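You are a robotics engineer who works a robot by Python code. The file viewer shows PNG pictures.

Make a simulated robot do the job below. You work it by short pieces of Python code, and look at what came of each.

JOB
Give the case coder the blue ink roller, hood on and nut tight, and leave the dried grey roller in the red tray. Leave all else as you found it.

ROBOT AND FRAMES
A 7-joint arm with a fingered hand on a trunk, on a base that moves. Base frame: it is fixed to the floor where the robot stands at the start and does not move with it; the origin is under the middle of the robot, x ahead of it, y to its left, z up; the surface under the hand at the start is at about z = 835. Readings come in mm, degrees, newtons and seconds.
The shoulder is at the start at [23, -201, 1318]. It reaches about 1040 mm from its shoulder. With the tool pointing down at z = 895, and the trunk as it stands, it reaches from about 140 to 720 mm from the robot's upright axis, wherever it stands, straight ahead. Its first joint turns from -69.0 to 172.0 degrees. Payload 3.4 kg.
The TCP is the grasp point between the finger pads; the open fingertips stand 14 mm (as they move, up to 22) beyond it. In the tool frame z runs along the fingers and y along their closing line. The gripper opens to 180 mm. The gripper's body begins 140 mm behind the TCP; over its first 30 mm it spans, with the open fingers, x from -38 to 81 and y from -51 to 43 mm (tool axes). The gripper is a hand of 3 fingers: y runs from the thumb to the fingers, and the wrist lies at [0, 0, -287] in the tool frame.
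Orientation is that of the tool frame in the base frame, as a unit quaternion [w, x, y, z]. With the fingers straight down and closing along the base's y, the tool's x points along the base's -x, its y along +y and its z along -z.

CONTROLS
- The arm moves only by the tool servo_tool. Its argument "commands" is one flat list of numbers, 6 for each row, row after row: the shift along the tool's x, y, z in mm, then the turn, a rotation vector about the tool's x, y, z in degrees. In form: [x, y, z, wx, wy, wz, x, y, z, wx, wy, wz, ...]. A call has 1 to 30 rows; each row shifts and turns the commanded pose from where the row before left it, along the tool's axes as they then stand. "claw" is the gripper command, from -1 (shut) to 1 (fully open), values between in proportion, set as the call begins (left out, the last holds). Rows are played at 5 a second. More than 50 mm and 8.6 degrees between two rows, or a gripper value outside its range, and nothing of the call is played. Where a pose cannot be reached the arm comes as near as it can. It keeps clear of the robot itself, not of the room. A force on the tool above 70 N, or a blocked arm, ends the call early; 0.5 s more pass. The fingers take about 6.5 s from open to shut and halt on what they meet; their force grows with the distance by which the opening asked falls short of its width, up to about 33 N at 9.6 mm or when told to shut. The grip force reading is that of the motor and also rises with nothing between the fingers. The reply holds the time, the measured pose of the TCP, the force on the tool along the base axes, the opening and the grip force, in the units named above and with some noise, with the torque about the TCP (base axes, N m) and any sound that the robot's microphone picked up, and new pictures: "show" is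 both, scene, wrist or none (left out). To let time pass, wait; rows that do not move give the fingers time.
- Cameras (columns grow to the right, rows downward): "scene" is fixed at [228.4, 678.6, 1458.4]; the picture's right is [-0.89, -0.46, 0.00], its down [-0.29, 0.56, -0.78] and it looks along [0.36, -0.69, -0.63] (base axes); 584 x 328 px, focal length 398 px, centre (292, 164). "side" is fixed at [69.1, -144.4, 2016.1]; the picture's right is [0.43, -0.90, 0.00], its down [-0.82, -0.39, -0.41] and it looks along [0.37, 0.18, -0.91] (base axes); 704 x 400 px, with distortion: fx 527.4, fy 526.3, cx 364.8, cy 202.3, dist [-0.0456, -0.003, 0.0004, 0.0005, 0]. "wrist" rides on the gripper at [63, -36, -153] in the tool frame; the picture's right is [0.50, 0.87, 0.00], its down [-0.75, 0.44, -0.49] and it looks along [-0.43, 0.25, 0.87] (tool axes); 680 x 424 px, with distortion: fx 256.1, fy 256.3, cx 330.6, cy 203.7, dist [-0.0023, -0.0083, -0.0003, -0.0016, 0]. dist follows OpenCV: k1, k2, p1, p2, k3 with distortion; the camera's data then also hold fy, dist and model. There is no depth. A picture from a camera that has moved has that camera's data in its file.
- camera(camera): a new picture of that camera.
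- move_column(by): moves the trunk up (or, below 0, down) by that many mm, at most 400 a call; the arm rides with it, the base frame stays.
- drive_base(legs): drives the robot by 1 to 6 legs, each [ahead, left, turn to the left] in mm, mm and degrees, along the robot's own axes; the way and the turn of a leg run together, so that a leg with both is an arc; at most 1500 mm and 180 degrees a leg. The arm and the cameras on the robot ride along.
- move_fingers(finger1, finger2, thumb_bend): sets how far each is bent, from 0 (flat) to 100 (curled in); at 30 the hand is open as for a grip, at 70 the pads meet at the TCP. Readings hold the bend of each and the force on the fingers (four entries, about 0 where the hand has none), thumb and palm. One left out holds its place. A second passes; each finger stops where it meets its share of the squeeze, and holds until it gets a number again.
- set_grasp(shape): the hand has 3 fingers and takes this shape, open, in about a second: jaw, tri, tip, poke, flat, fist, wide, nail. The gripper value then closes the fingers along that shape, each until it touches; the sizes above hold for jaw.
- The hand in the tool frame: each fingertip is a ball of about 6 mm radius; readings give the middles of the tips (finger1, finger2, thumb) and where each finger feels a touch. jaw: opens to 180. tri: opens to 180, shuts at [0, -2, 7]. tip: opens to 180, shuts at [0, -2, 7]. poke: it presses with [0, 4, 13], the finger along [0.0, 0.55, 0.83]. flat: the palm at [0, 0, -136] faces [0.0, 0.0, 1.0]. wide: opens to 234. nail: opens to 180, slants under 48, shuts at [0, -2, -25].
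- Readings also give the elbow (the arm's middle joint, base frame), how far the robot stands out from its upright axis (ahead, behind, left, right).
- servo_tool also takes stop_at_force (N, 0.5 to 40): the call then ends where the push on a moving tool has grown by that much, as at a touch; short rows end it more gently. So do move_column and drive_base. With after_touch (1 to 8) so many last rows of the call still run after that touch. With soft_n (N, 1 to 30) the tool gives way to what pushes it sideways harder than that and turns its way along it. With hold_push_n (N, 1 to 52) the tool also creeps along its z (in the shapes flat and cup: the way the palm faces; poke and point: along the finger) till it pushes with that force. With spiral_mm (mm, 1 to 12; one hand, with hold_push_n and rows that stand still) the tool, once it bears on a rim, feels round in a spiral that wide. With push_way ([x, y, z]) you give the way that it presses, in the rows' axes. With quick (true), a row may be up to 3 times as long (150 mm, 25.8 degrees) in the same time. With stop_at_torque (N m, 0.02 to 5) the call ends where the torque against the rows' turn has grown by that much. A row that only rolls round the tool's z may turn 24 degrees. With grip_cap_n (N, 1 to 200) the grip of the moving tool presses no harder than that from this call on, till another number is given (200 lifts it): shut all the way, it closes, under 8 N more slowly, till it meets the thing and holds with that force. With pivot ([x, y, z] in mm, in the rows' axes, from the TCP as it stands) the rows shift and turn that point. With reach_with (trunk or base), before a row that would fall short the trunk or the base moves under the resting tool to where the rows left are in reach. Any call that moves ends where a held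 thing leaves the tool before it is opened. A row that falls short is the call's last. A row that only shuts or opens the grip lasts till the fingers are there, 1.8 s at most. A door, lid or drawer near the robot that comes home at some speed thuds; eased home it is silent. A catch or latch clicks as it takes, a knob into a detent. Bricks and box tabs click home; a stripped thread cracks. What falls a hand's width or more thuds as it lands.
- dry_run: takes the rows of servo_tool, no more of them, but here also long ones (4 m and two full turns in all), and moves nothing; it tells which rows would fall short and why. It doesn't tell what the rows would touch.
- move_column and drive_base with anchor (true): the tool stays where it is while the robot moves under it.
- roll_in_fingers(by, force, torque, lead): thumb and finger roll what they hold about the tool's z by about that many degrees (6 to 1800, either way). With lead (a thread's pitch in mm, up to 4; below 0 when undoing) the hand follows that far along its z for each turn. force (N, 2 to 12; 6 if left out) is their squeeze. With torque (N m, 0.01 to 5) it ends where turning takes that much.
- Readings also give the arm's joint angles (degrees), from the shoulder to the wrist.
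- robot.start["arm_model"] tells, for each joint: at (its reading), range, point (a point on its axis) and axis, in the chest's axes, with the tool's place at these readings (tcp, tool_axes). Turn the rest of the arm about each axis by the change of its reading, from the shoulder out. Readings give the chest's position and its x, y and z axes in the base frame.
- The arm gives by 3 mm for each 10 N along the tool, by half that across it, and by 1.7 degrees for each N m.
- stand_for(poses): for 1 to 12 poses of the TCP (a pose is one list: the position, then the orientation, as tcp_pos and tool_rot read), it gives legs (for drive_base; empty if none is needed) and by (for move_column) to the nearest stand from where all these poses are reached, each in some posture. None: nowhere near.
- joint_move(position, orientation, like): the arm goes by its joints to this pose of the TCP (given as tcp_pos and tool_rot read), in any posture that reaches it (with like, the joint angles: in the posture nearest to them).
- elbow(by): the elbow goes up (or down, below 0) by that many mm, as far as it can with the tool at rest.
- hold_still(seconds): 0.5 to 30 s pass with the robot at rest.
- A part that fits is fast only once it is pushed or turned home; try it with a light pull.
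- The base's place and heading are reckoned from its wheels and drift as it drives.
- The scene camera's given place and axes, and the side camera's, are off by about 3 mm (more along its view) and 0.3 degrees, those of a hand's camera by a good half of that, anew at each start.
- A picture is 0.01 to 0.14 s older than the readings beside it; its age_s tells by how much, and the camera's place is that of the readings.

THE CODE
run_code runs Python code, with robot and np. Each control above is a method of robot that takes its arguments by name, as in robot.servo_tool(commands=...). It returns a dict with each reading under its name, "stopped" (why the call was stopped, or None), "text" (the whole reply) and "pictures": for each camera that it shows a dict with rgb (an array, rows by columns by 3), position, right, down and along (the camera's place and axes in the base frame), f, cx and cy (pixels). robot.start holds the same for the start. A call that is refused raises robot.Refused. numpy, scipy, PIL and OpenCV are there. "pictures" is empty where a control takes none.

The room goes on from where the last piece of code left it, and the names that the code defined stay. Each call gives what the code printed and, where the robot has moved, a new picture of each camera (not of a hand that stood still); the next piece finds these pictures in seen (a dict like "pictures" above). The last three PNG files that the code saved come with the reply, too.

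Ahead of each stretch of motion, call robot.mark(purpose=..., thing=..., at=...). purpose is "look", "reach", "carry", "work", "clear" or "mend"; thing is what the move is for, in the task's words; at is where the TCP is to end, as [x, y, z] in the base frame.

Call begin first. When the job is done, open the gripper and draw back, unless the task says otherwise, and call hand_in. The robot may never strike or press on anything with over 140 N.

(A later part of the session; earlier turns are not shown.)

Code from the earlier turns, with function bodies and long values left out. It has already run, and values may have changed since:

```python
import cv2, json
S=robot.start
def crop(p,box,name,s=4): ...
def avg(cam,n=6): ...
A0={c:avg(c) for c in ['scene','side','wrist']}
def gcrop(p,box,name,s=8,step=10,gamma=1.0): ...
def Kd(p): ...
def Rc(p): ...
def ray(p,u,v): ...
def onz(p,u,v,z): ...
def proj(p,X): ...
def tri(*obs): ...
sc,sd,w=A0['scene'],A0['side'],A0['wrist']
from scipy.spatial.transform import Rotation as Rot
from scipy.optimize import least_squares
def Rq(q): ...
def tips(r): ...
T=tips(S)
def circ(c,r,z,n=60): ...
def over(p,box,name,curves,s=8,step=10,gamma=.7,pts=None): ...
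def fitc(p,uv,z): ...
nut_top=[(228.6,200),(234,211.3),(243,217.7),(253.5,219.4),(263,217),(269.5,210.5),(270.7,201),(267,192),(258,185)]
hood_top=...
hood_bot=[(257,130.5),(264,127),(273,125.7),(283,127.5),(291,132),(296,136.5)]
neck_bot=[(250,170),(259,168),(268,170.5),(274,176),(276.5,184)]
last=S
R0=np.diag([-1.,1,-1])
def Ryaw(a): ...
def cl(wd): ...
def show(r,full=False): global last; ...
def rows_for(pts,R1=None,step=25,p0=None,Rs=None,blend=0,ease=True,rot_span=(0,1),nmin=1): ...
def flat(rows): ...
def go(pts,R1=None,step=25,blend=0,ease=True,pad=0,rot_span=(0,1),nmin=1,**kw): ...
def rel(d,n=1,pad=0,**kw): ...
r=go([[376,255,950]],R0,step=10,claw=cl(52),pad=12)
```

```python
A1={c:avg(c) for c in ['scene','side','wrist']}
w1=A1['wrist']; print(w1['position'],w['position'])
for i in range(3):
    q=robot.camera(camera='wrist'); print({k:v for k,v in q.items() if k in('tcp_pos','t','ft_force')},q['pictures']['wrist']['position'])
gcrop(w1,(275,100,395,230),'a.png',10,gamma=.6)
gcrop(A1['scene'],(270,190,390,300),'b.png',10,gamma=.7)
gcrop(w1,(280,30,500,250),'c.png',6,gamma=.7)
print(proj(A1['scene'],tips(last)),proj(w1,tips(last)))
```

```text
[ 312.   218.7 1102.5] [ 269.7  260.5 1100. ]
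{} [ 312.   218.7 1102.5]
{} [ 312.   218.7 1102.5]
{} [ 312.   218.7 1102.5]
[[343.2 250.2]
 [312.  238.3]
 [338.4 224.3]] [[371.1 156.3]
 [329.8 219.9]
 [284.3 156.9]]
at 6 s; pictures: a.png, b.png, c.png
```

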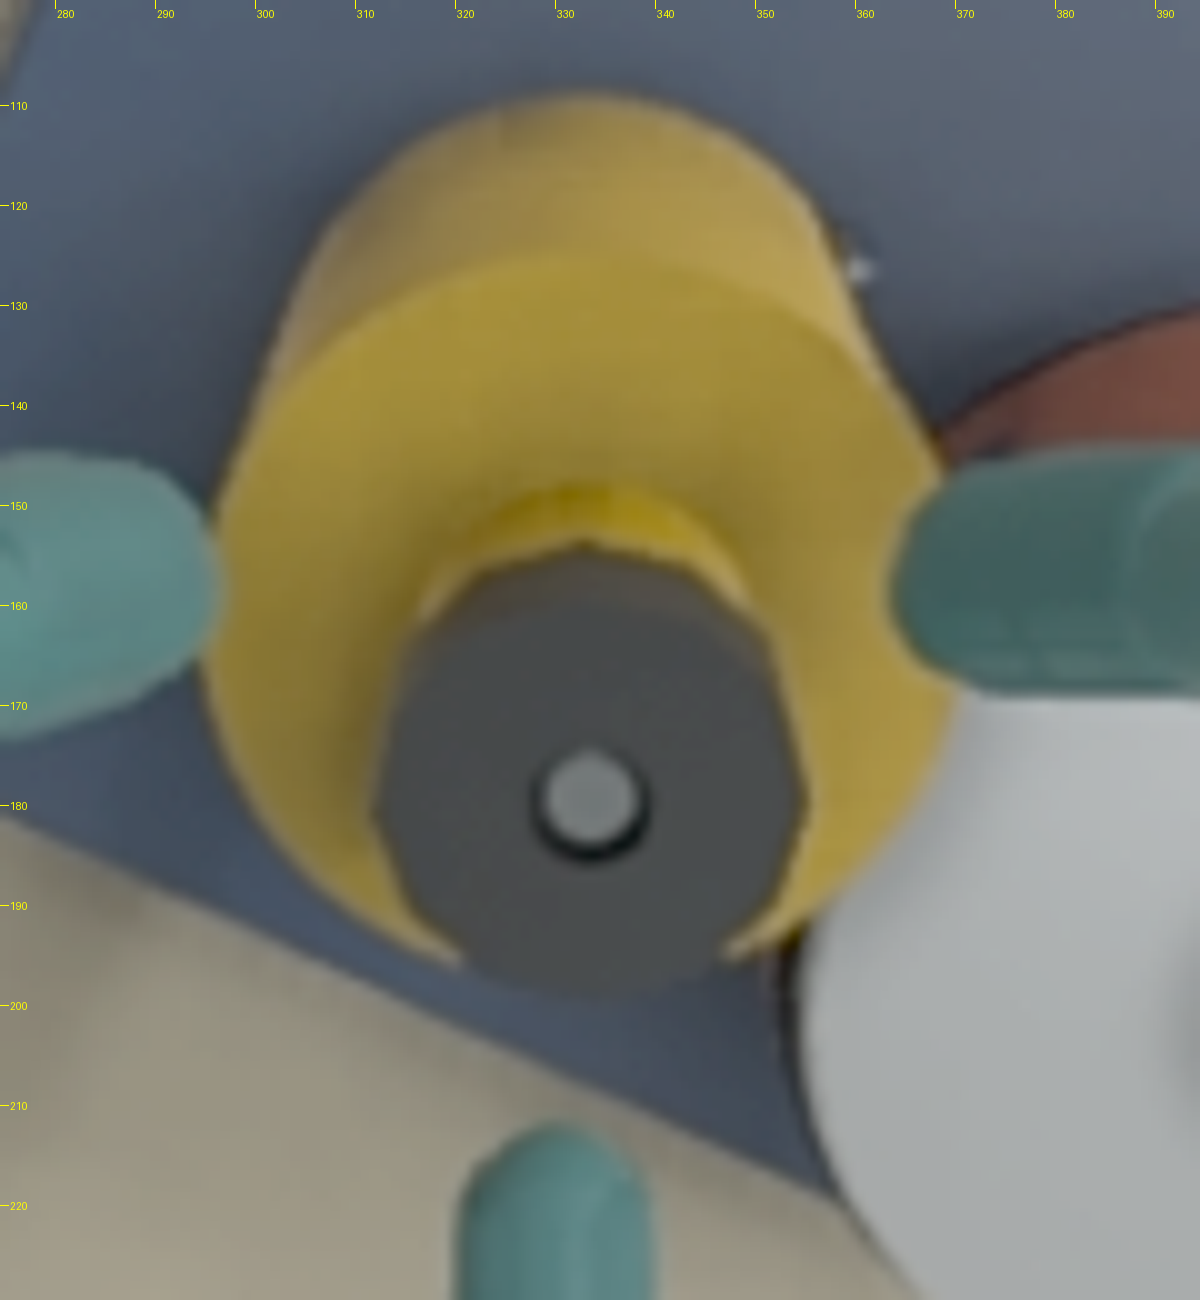

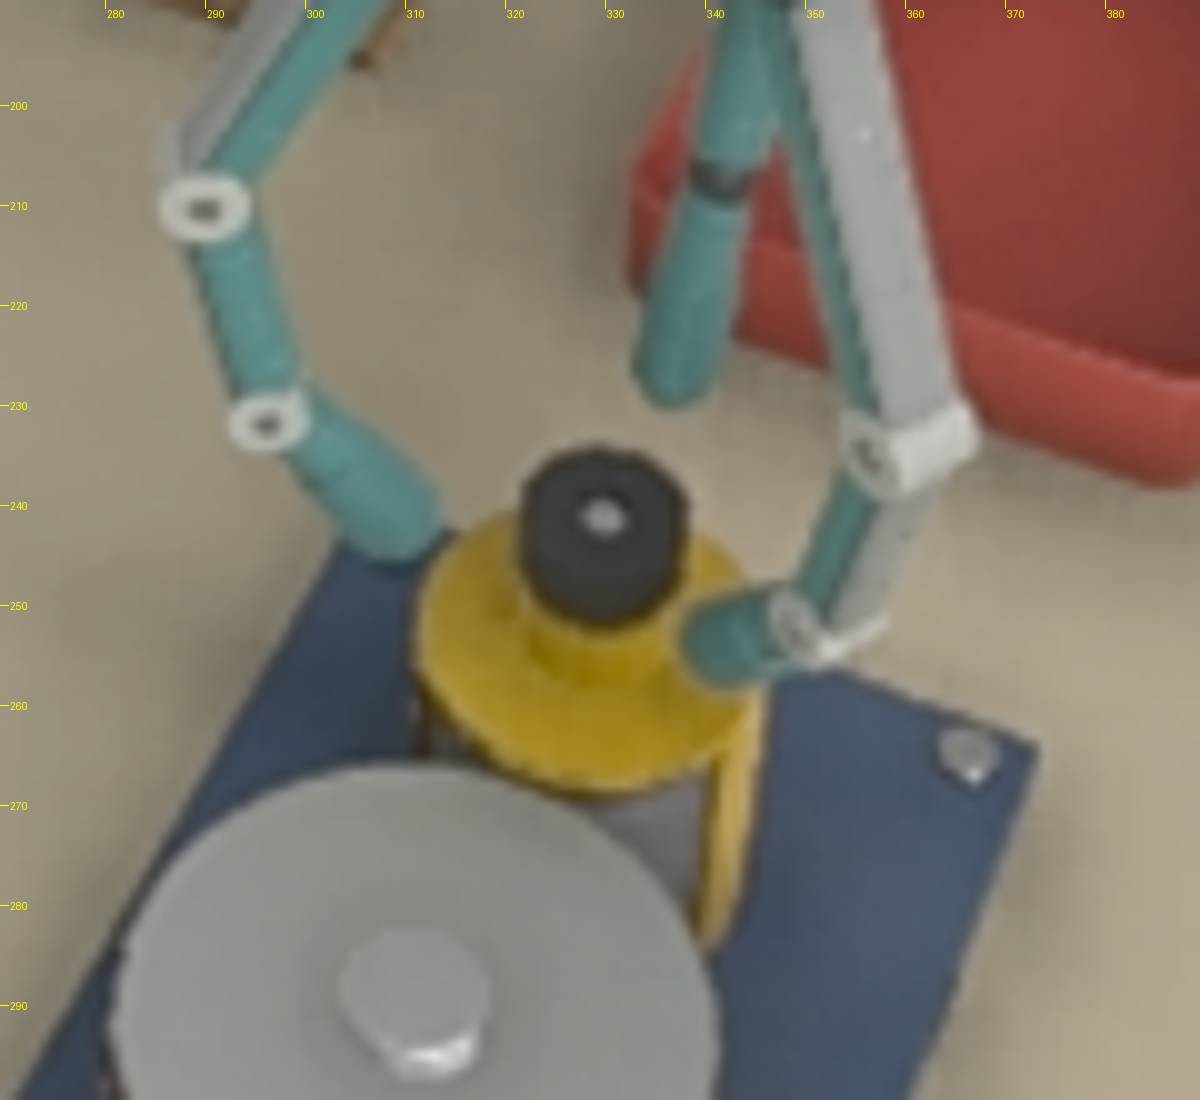

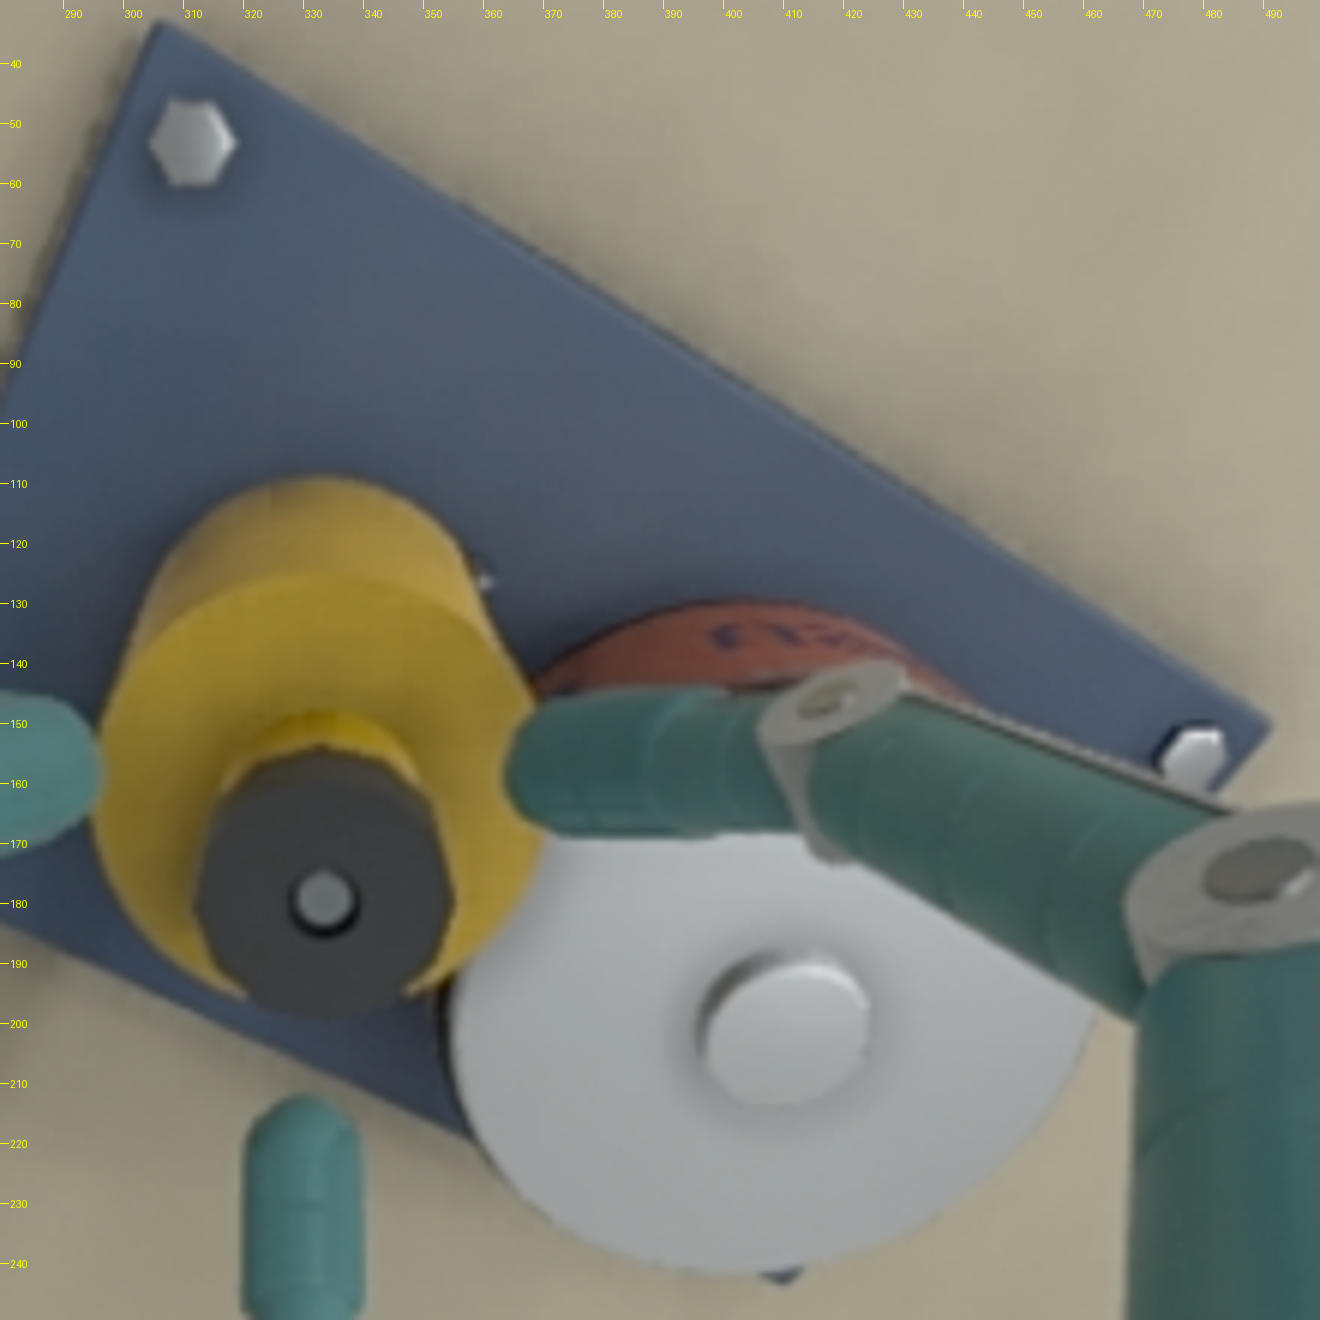

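```python
print(q['text'],q.keys()); print({k:v for k,v in seen['wrist'].items() if k!='rgb'})
print('spindle',tri((w,250.5,200.5),(w1,333.5,179.3)))
print('bolt',tri((w,245,74.2),(w1,311.4,53.5)))
print('bolt nl',tri((w,420,170.7),(w1,478.8,156.7)))
print('hub',tri((w,343,218.3),(w1,410.7,201.8)))
print('pin',tri((w,298.7,143),(w1,360.3,126.4)))
print('corner',tri((w,433.5,165),(w1,491.5,150.3)), tri((w,363.5,254.3),(w1,410,243.5)))
r=robot.hold_still(seconds=0.5); show(r)
print(robot.camera(camera='wrist')['pictures']['wrist']['position'])
```

```text
taken dict_keys(['stopped', 'text', 'taken', 'pictures'])
{'position': array([ 312. ,  218.7, 1102.5]), 'right': array([-0.5,  0.9,  0. ]), 'down': array([0.8, 0.4, 0.5]), 'along': array([ 0.4,  0.2, -0.9]), 'f': 256.1, 'cx': 330.6, 'cy': 203.7, 'fy': 256.3, 'dist': array([-0., -0., -0., -0.,  0.]), 'model': 'radial', 'age_s': 0.04}
spindle (array([371.1, 255.3, 945.4]), [0.4, 0.4])
bolt (array([315.8, 203.4, 857.6]), [0.2, 0.2])
bolt nl (array([310.2, 388.6, 858.2]), [1.0, 1.0])
hub (array([368.5, 329.9, 913.3]), [0.4, 0.4])
pin (array([344. , 269. , 864.5]), [0.5, 0.5])
corner (array([299.1, 399.5, 852.1]), [0.6, 0.6]) (array([434.3, 403.3, 851.1]), [0.4, 0.4])
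t 6.4 stop None | pos [373.9, 254.2, 949.9] rot [0.0, 0.11, 0.0] F [0.4, 0.4, -0.2] M [-0.03, -0.01, 0.04] w 51.7 g 0.0 ff [0.0, 0.1, 0.0, 0.0, 0.0, 0.0] tips [[28.1, 15.5, 7.5], [-27.5, 16.5, 6.9], [-0.1, -33.1, 7.0]] {}
[ 311.2  216.7 1103.7]
at 6 s; pictures: scene, wrist, side
```

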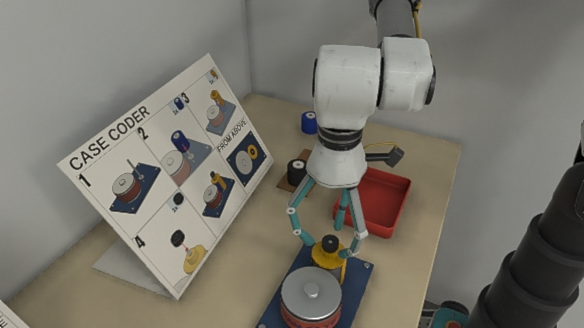

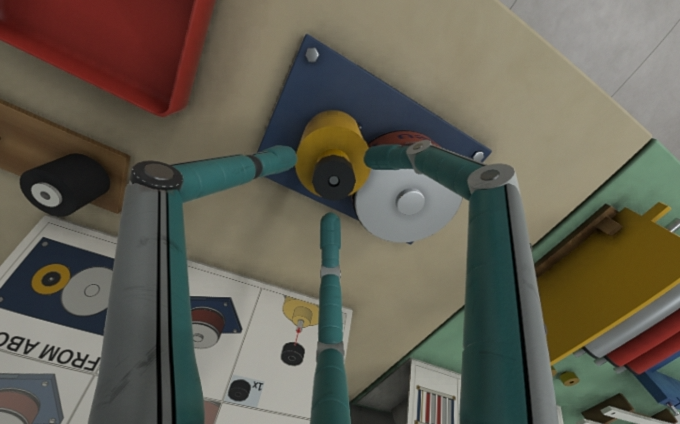

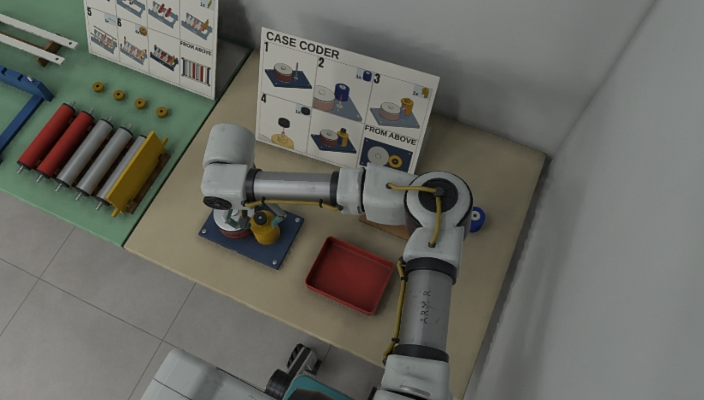

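```python
np.set_printoptions(precision=2,suppress=True,linewidth=150)
for p,r_ in [(w,S),(w1,last),(seen['wrist'],last)]:
    R=Rq(r_['tool_rot']); print(R.T@(p['position']-r_['tcp_pos']), np.round(R.T@Rc(p),4).T.tolist())
HE_t=np.array([62.9,-36.3,-152.8])
HE_R=Rot.from_matrix([Rq(r_['tool_rot']).T@Rc(p) for p,r_ in [(w,S),(w1,last),(seen['wrist'],last)]]).mean().as_matrix()
def fixw(p,pos,q):
    p=dict(p); R=Rq(q) if len(q)==4 else q
    p['position']=np.array(pos)+R@HE_t; p['right'],p['down'],p['along']=(R@HE_R).T; p['tcp']=np.array(pos); p['R']=R; return p
w0=fixw(w,[333.35,297.7,947.8],S['tool_rot']); w1=fixw(w1,[374.1,253.95,950.1],last['tool_rot'])
print('spindle',tri((w0,250.5,200.5),(w1,333.5,179.3)))
print('bolt',tri((w0,245,74.2),(w1,311.4,53.5)))
print('bolt nl',tri((w0,420,170.7),(w1,478.8,156.7)))
print('hub',tri((w0,343,218.3),(w1,410.7,201.8)))
print('pin',tri((w0,298.7,143),(w1,360.3,126.4)))
print('corner',tri((w0,433.5,165),(w1,491.5,150.3)), tri((w0,363.5,254.3),(w1,410,243.5)))
print(proj(w1,tips(last)))
sc1=A1['scene']
print('scene tips obs: (342,253.5),(308.7,241),(336.8,226.3) pred',proj(sc1,tips(last)))
for z in [936,938,940,942]: print(onz(w1,333.5,179.3,z),onz(sc1,329.7+2,241.2-2.6,z))
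```

```text
[  64.1   -37.1  -152.17] [[0.5003, 0.8658, 0.0019], [-0.7528, 0.436, -0.493], [-0.4276, 0.2452, 0.8699]]
[  62.21  -35.5  -152.48] [[0.499, 0.8666, -0.0017], [-0.7545, 0.4335, -0.4927], [-0.4262, 0.2472, 0.8702]]
[  63.01  -37.5  -153.67] [[0.4992, 0.8664, -0.0018], [-0.7543, 0.4336, -0.4928], [-0.4263, 0.2474, 0.8701]]
spindle (array([372.55, 255.63, 943.39]), [0.8, 0.8])
bolt (array([316.43, 202.74, 853.42]), [1.1, 1.1])
bolt nl (array([310.63, 390.62, 855.72]), [0.4, 0.4])
hub (array([369.62, 331.05, 911.7 ]), [0.8, 0.8])
pin (array([345.15, 269.62, 860.7 ]), [0.8, 0.8])
corner (array([299.35, 401.53, 849.67]), [0.8, 0.8]) (array([436.25, 405.39, 848.53]), [0.8, 0.8])
[[373.   157.12]
 [331.69 220.15]
 [286.86 157.57]]
scene tips obs: (342,253.5),(308.7,241),(336.8,226.3) pred [[343.26 250.63]
 [312.07 238.74]
 [338.47 224.77]]
[374.75 256.79 936.  ] [374.25 249.62 936.  ]
[373.99 256.32 938.  ] [373.69 251.26 938.  ]
[373.23 255.86 940.  ] [373.13 252.9  940.  ]
[372.47 255.39 942.  ] [372.58 254.54 942.  ]
at 6 s; pictures: none, as the robot has not moved
```

```python
robot.mark(purpose='reach',thing='nut',at=[372.5,255.7,942.5])
last['tcp_pos']=[374.1,253.95,950.1]
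r=go([[372.5,255.7,942.5]],step=5,claw=cl(38),pad=1,show='wrist')
w2=fixw(r['pictures']['wrist'],r['tcp_pos'],r['tool_rot'])
r=robot.servo_tool(commands=[0]*6*6,claw=-1,grip_cap_n=6); show(r,True)
A2={c:avg(c,4) for c in ['scene','wrist']}
gcrop(A2['wrist'],(275,110,395,240),'a.png',8,gamma=.6)
gcrop(A2['scene'],(290,210,370,290),'b.png',12,gamma=.7)
```

```text
t 7.8 stop None | pos [371.7, 256.5, 943.0] rot [0.11, 0.11, 0.0] F [0.9, -0.6, 0.6] M [-0.01, -0.04, 0.01] w 37.6 g 0.0 ff [0.0, 0.0, 0.0, 0.0, 0.1, 0.0] tips [[22.6, 13.2, 8.7], [-21.8, 13.5, 8.4], [0.1, -25.7, 8.3]] {}
t: 9.8
tcp_pos: [371.7, 256.1, 942.9]
tool_rot: [-0.001, 0.0, 1.0, 0.0]
ft_force: [-1.3, -0.5, 0.0]
mean force: [-0.18, -0.53, 0.22]
moment: [-0.02, -0.01, -0.03]
gripper_width: 24.3
gripper_force: 3.9
shape: tip
bend: [65.0, 64.0, 64.0]
finger forces: [3.6, 4.3, 0.0, 0.0, 4.8, 0.0]
fingertips: [[14.8, 9.1, 6.4], [-15.7, 9.0, 7.8], [0.8, -20.5, 7.2]]
touch: [[11.3, 7.5, 7.0], [-12.7, 8.1, 7.6], [-1.1, -16.2, 7.5]]
joint angles: [85.8, -9.4, -99.3, 99.6, 83.9, -82.4, 19.8]
elbow: [394.5, -107.8, 1283.1]
joints allow a turn about the tool's z of: [150.0, -190.0]
trunk travel left (down, up): [-424.0, 118.0]
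robot x, y, heading: [-1.6, -0.6, -0.0]
stands out: [467.0, 285.0, 303.0, 270.0]
chest position: [6.9, 0.0, 1316.8]
chest axes: [[0.9999, 0.0, -0.0116], [0.0, 1.0, 0.0007], [0.0116, -0.0007, 0.9999]]
at 10 s; pictures: scene, wrist, side, a.png, b.png
```

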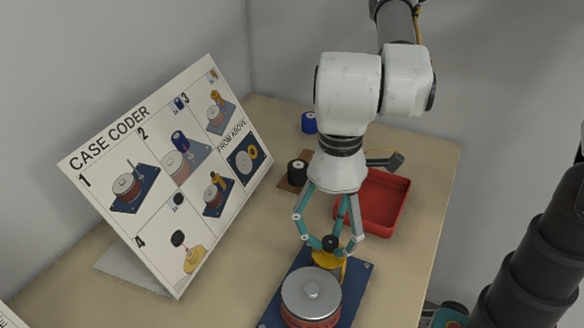

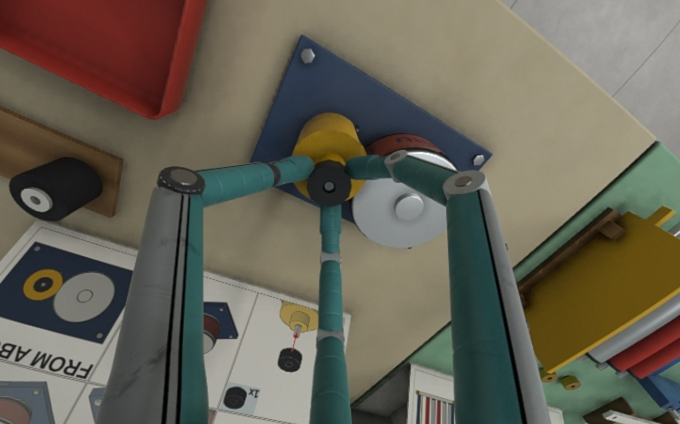

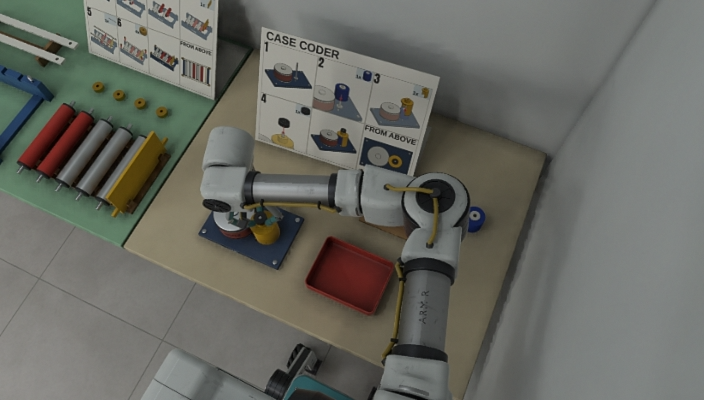

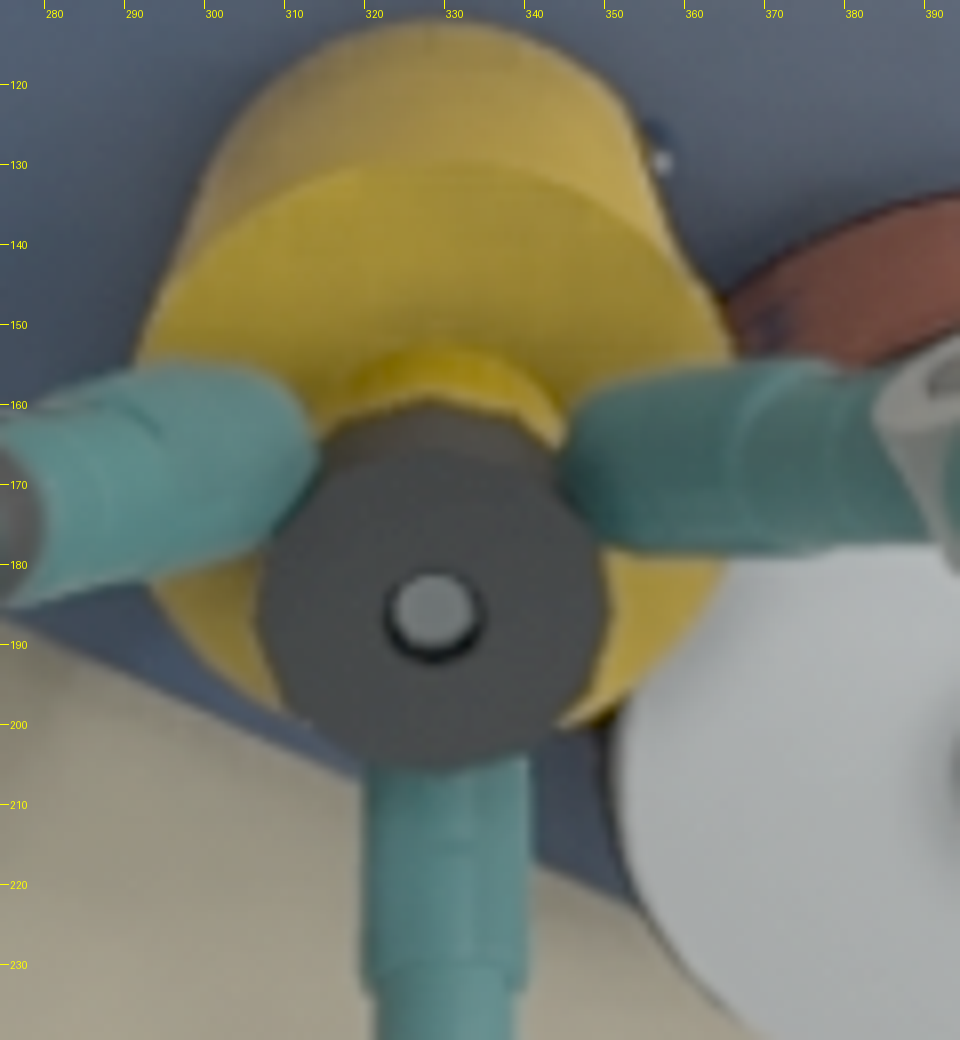

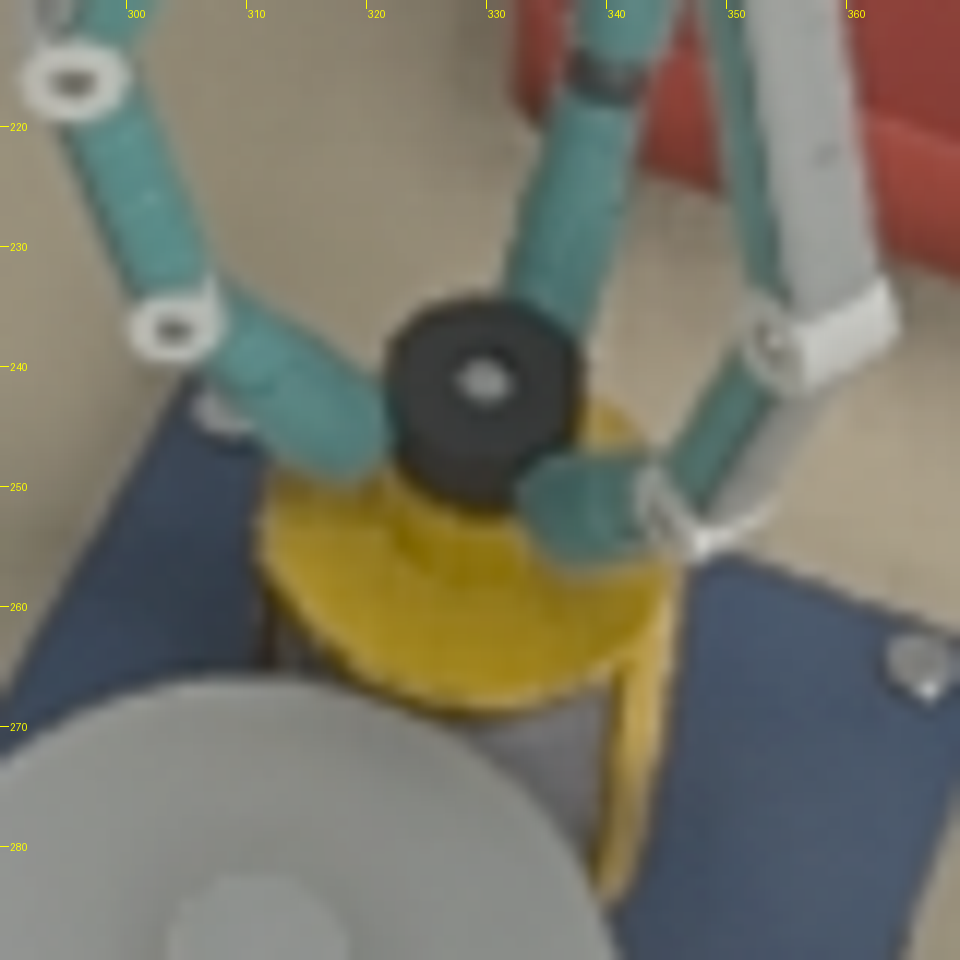

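```python
w3=fixw(A2['wrist'],last['tcp_pos'],last['tool_rot']); G_nut=last
robot.mark(purpose='work',thing='nut',at=[372,256,955])
r=robot.roll_in_fingers(by=-360,force=10,lead=-1.5); show(r,True)
A3={c:avg(c,4) for c in ['scene','wrist']}
gcrop(A3['wrist'],(275,110,395,240),'a.png',8,gamma=.6)
gcrop(A3['scene'],(290,210,370,290),'b.png',12,gamma=.7)
```

```text
t: 41.2
tcp_pos: [373.4, 255.2, 943.2]
tool_rot: [0.0, 0.004, 1.0, -0.003]
ft_force: [-0.3, -0.1, -0.3]
mean force: [-0.31, -0.17, -0.35]
moment: [0.0, -0.01, 0.0]
gripper_width: 35.7
gripper_force: 0.1
shape: tip
bend: [63.0, 63.0, 62.0]
finger forces: [0.1, 0.0, 0.1, 0.0, 0.0, 0.0]
fingertips: [[20.4, 11.7, 7.2], [-19.5, 11.8, 7.4], [0.1, -23.4, 7.0]]
joint angles: [73.5, -8.9, -89.9, 99.0, 73.7, -95.6, 17.7]
elbow: [379.0, -110.7, 1207.0]
trunk travel left (down, up): [-424.0, 118.0]
robot x, y, heading: [-1.6, -0.6, -0.0]
stands out: [461.0, 285.0, 304.0, 269.0]
chest position: [6.9, 0.2, 1316.8]
chest axes: [[0.9999, 0.0, -0.0116], [0.0, 1.0, 0.0006], [0.0116, -0.0006, 0.9999]]
fingers rolled: -360.0
strokes: 4
at 41 s; pictures: scene, wrist, side, a.png, b.png
```

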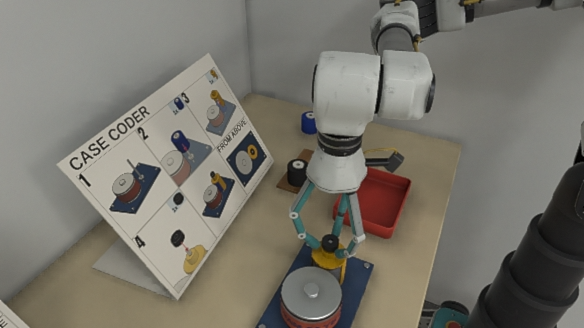

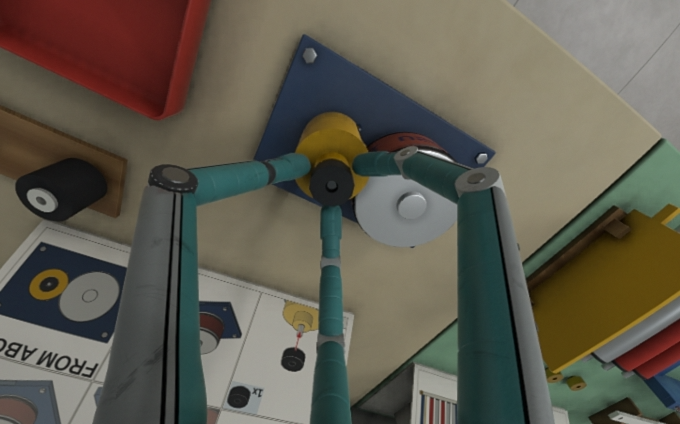

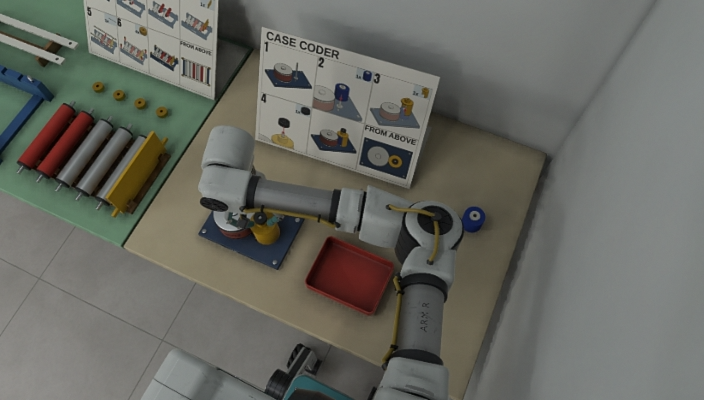

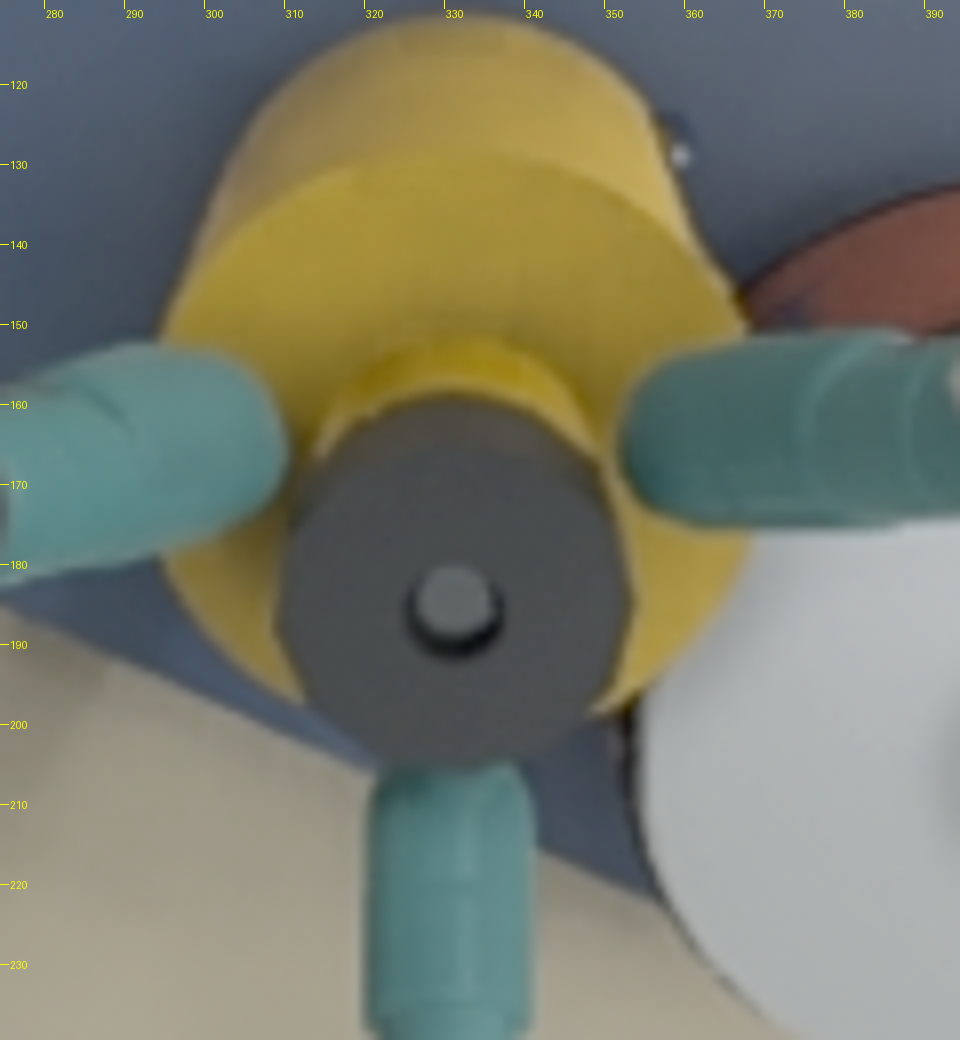

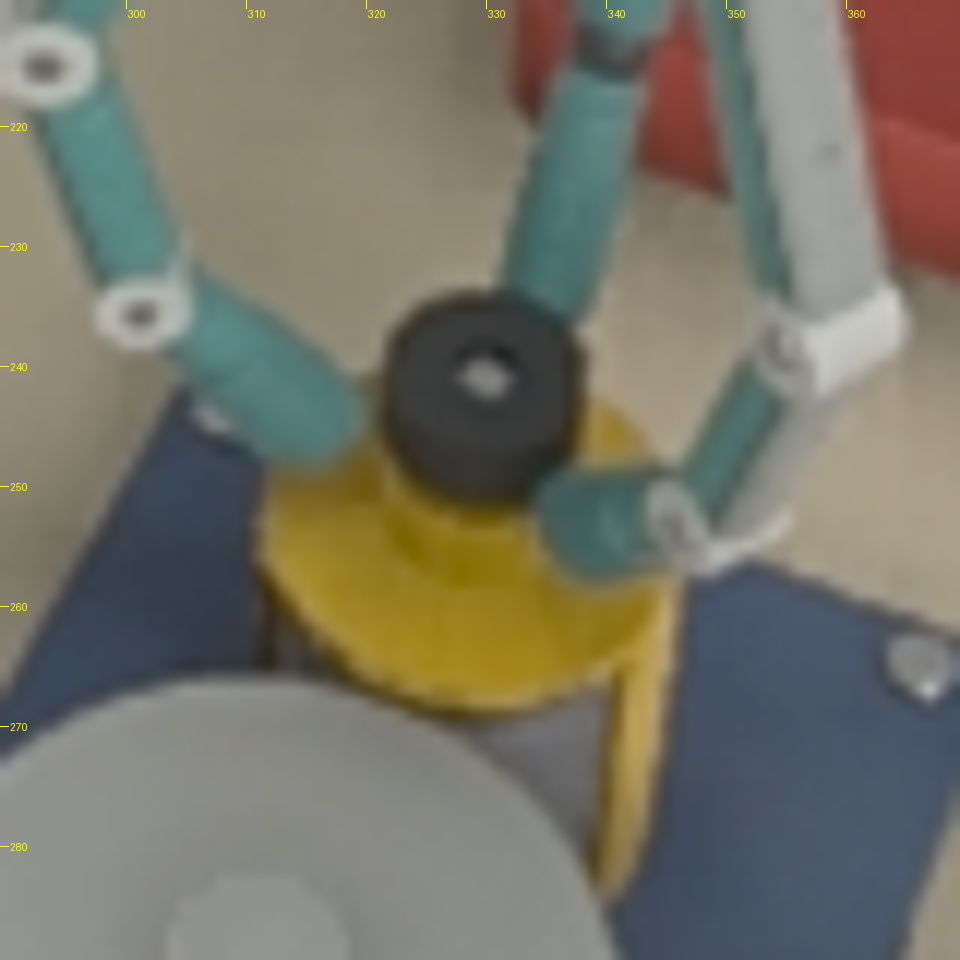

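```python
def edge(p,u,v0,v1,ch=0):
    a=p['rgb'][v0:v1,u,ch].astype(float); return a
for A in (A1,A2,A3): print(edge(A['scene'],328,230,240),edge(A['scene'],329,248,256))
r=robot.roll_in_fingers(by=-1080,force=8,lead=-1.5); show(r,True)
A4={c:avg(c,4) for c in ['scene','wrist']}
A=A4;print(edge(A['scene'],328,230,240),edge(A['scene'],329,248,256))
gcrop(A4['wrist'],(275,110,395,240),'a.png',8,gamma=.6)
gcrop(A4['scene'],(290,210,370,290),'b.png',12,gamma=.7)
```

```text
[121. 121. 125. 124.  91.  42.  31.  32.  31.  24.] [ 31.  31.  32.  32.  45.  83. 118. 118.]
[120. 120. 124. 124.  90.  40.  28.  31.  30.  25.] [ 28.  27.  28.  28.  39.  75. 110. 110.]
[119. 119. 125. 123.  59.  28.  32.  32.  30.  21.] [ 29.  30.  30.  34.  54.  79. 110. 108.]
t: 109.4
tcp_pos: [373.3, 256.6, 947.6]
tool_rot: [-0.003, 0.995, -0.097, 0.002]
ft_force: [0.2, 0.1, -0.2]
mean force: [0.26, 0.13, -0.02]
moment: [0.01, 0.03, -0.02]
gripper_width: 37.1
gripper_force: 0.0
shape: tip
bend: [62.0, 62.0, 61.0]
finger forces: [0.0, 0.0, 0.1, 0.1, 0.0, 0.1]
fingertips: [[22.8, 12.4, 7.8], [-21.4, 12.6, 8.1], [0.0, -25.7, 6.8]]
joint angles: [79.3, -8.5, -93.8, 100.1, 78.4, -89.8, -149.8]
elbow: [390.8, -111.5, 1246.0]
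trunk travel left (down, up): [-424.0, 118.0]
robot x, y, heading: [-1.6, -0.6, -0.0]
stands out: [468.0, 285.0, 332.0, 269.0]
chest position: [6.9, 0.2, 1316.8]
chest axes: [[0.9999, 0.0, -0.0116], [0.0, 1.0, 0.0006], [0.0116, -0.0006, 0.9999]]
fingers rolled: -1070.0
strokes: 7
[96. 92. 66. 32. 30. 33. 33. 31. 23. 23.] [ 27.  29.  52.  85.  88.  98. 121. 121.]
at 109 s; pictures: scene, wrist, side, a.png, b.png
```

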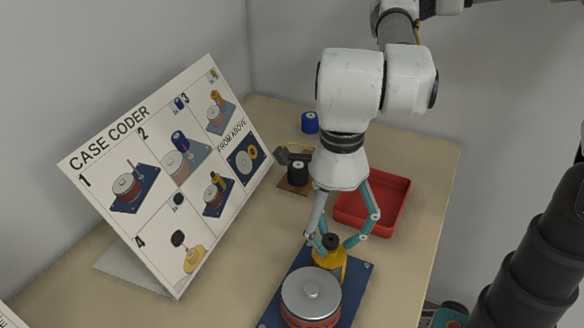

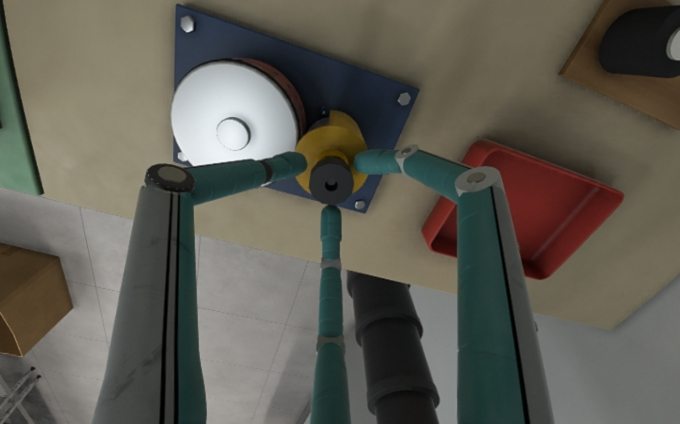

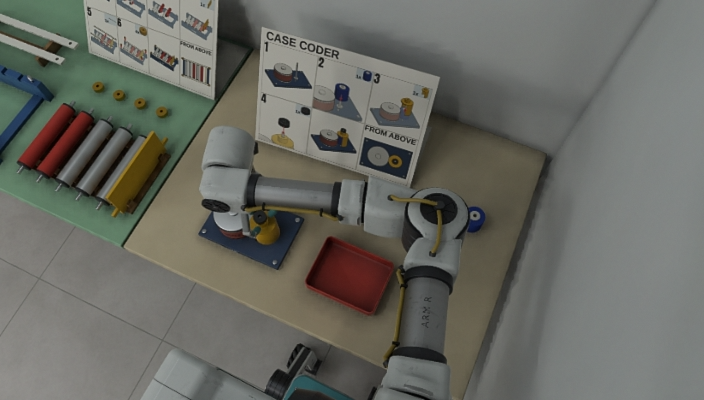

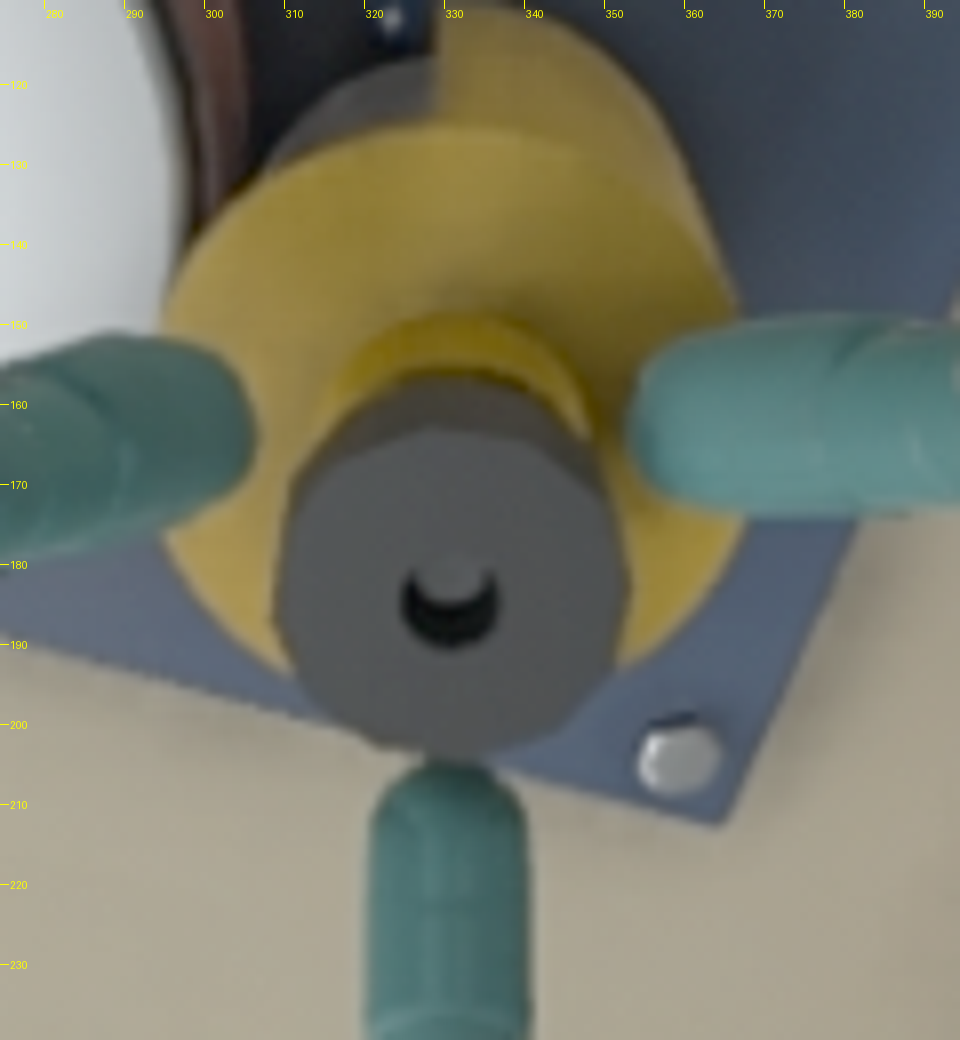

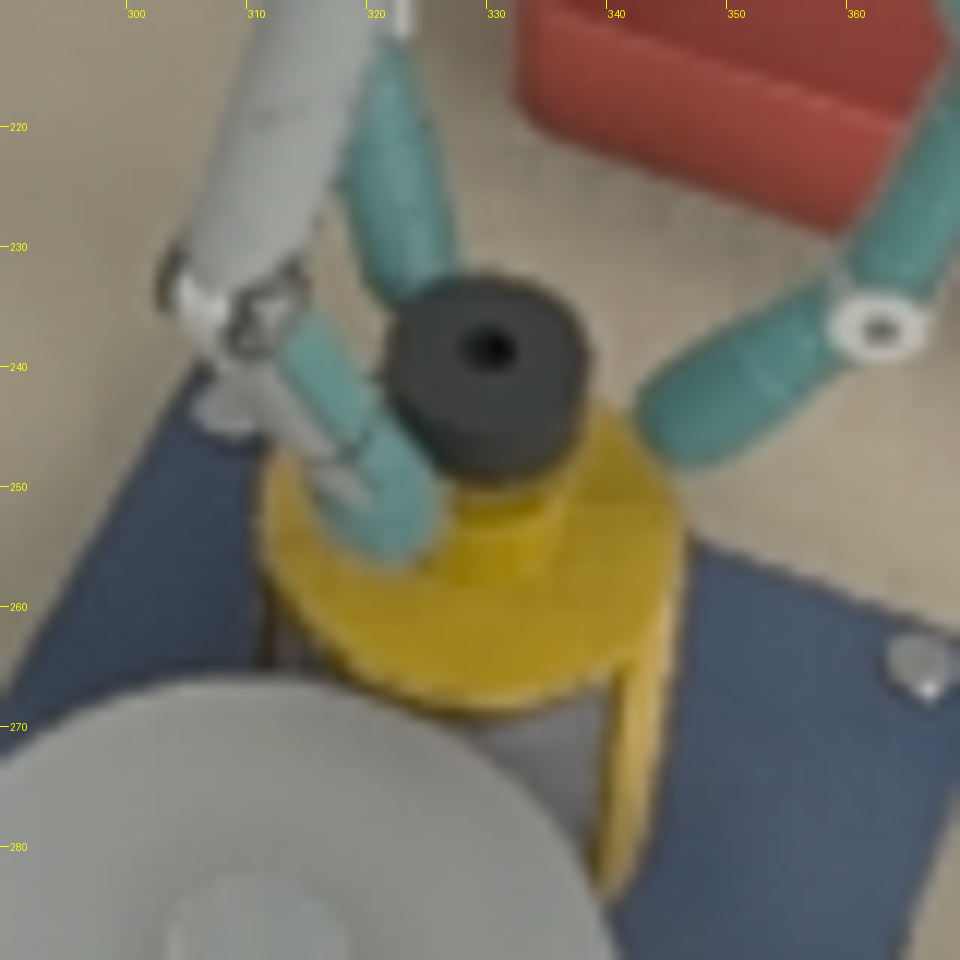

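```python
w4=fixw(A4['wrist'],last['tcp_pos'],last['tool_rot'])
gcrop(w4,(160,0,430,220),'a.png',5,gamma=.6)
gcrop(w3,(280,30,500,250),'b.png',6,gamma=.6)
```

```text
at 109 s; pictures: a.png, b.png
```

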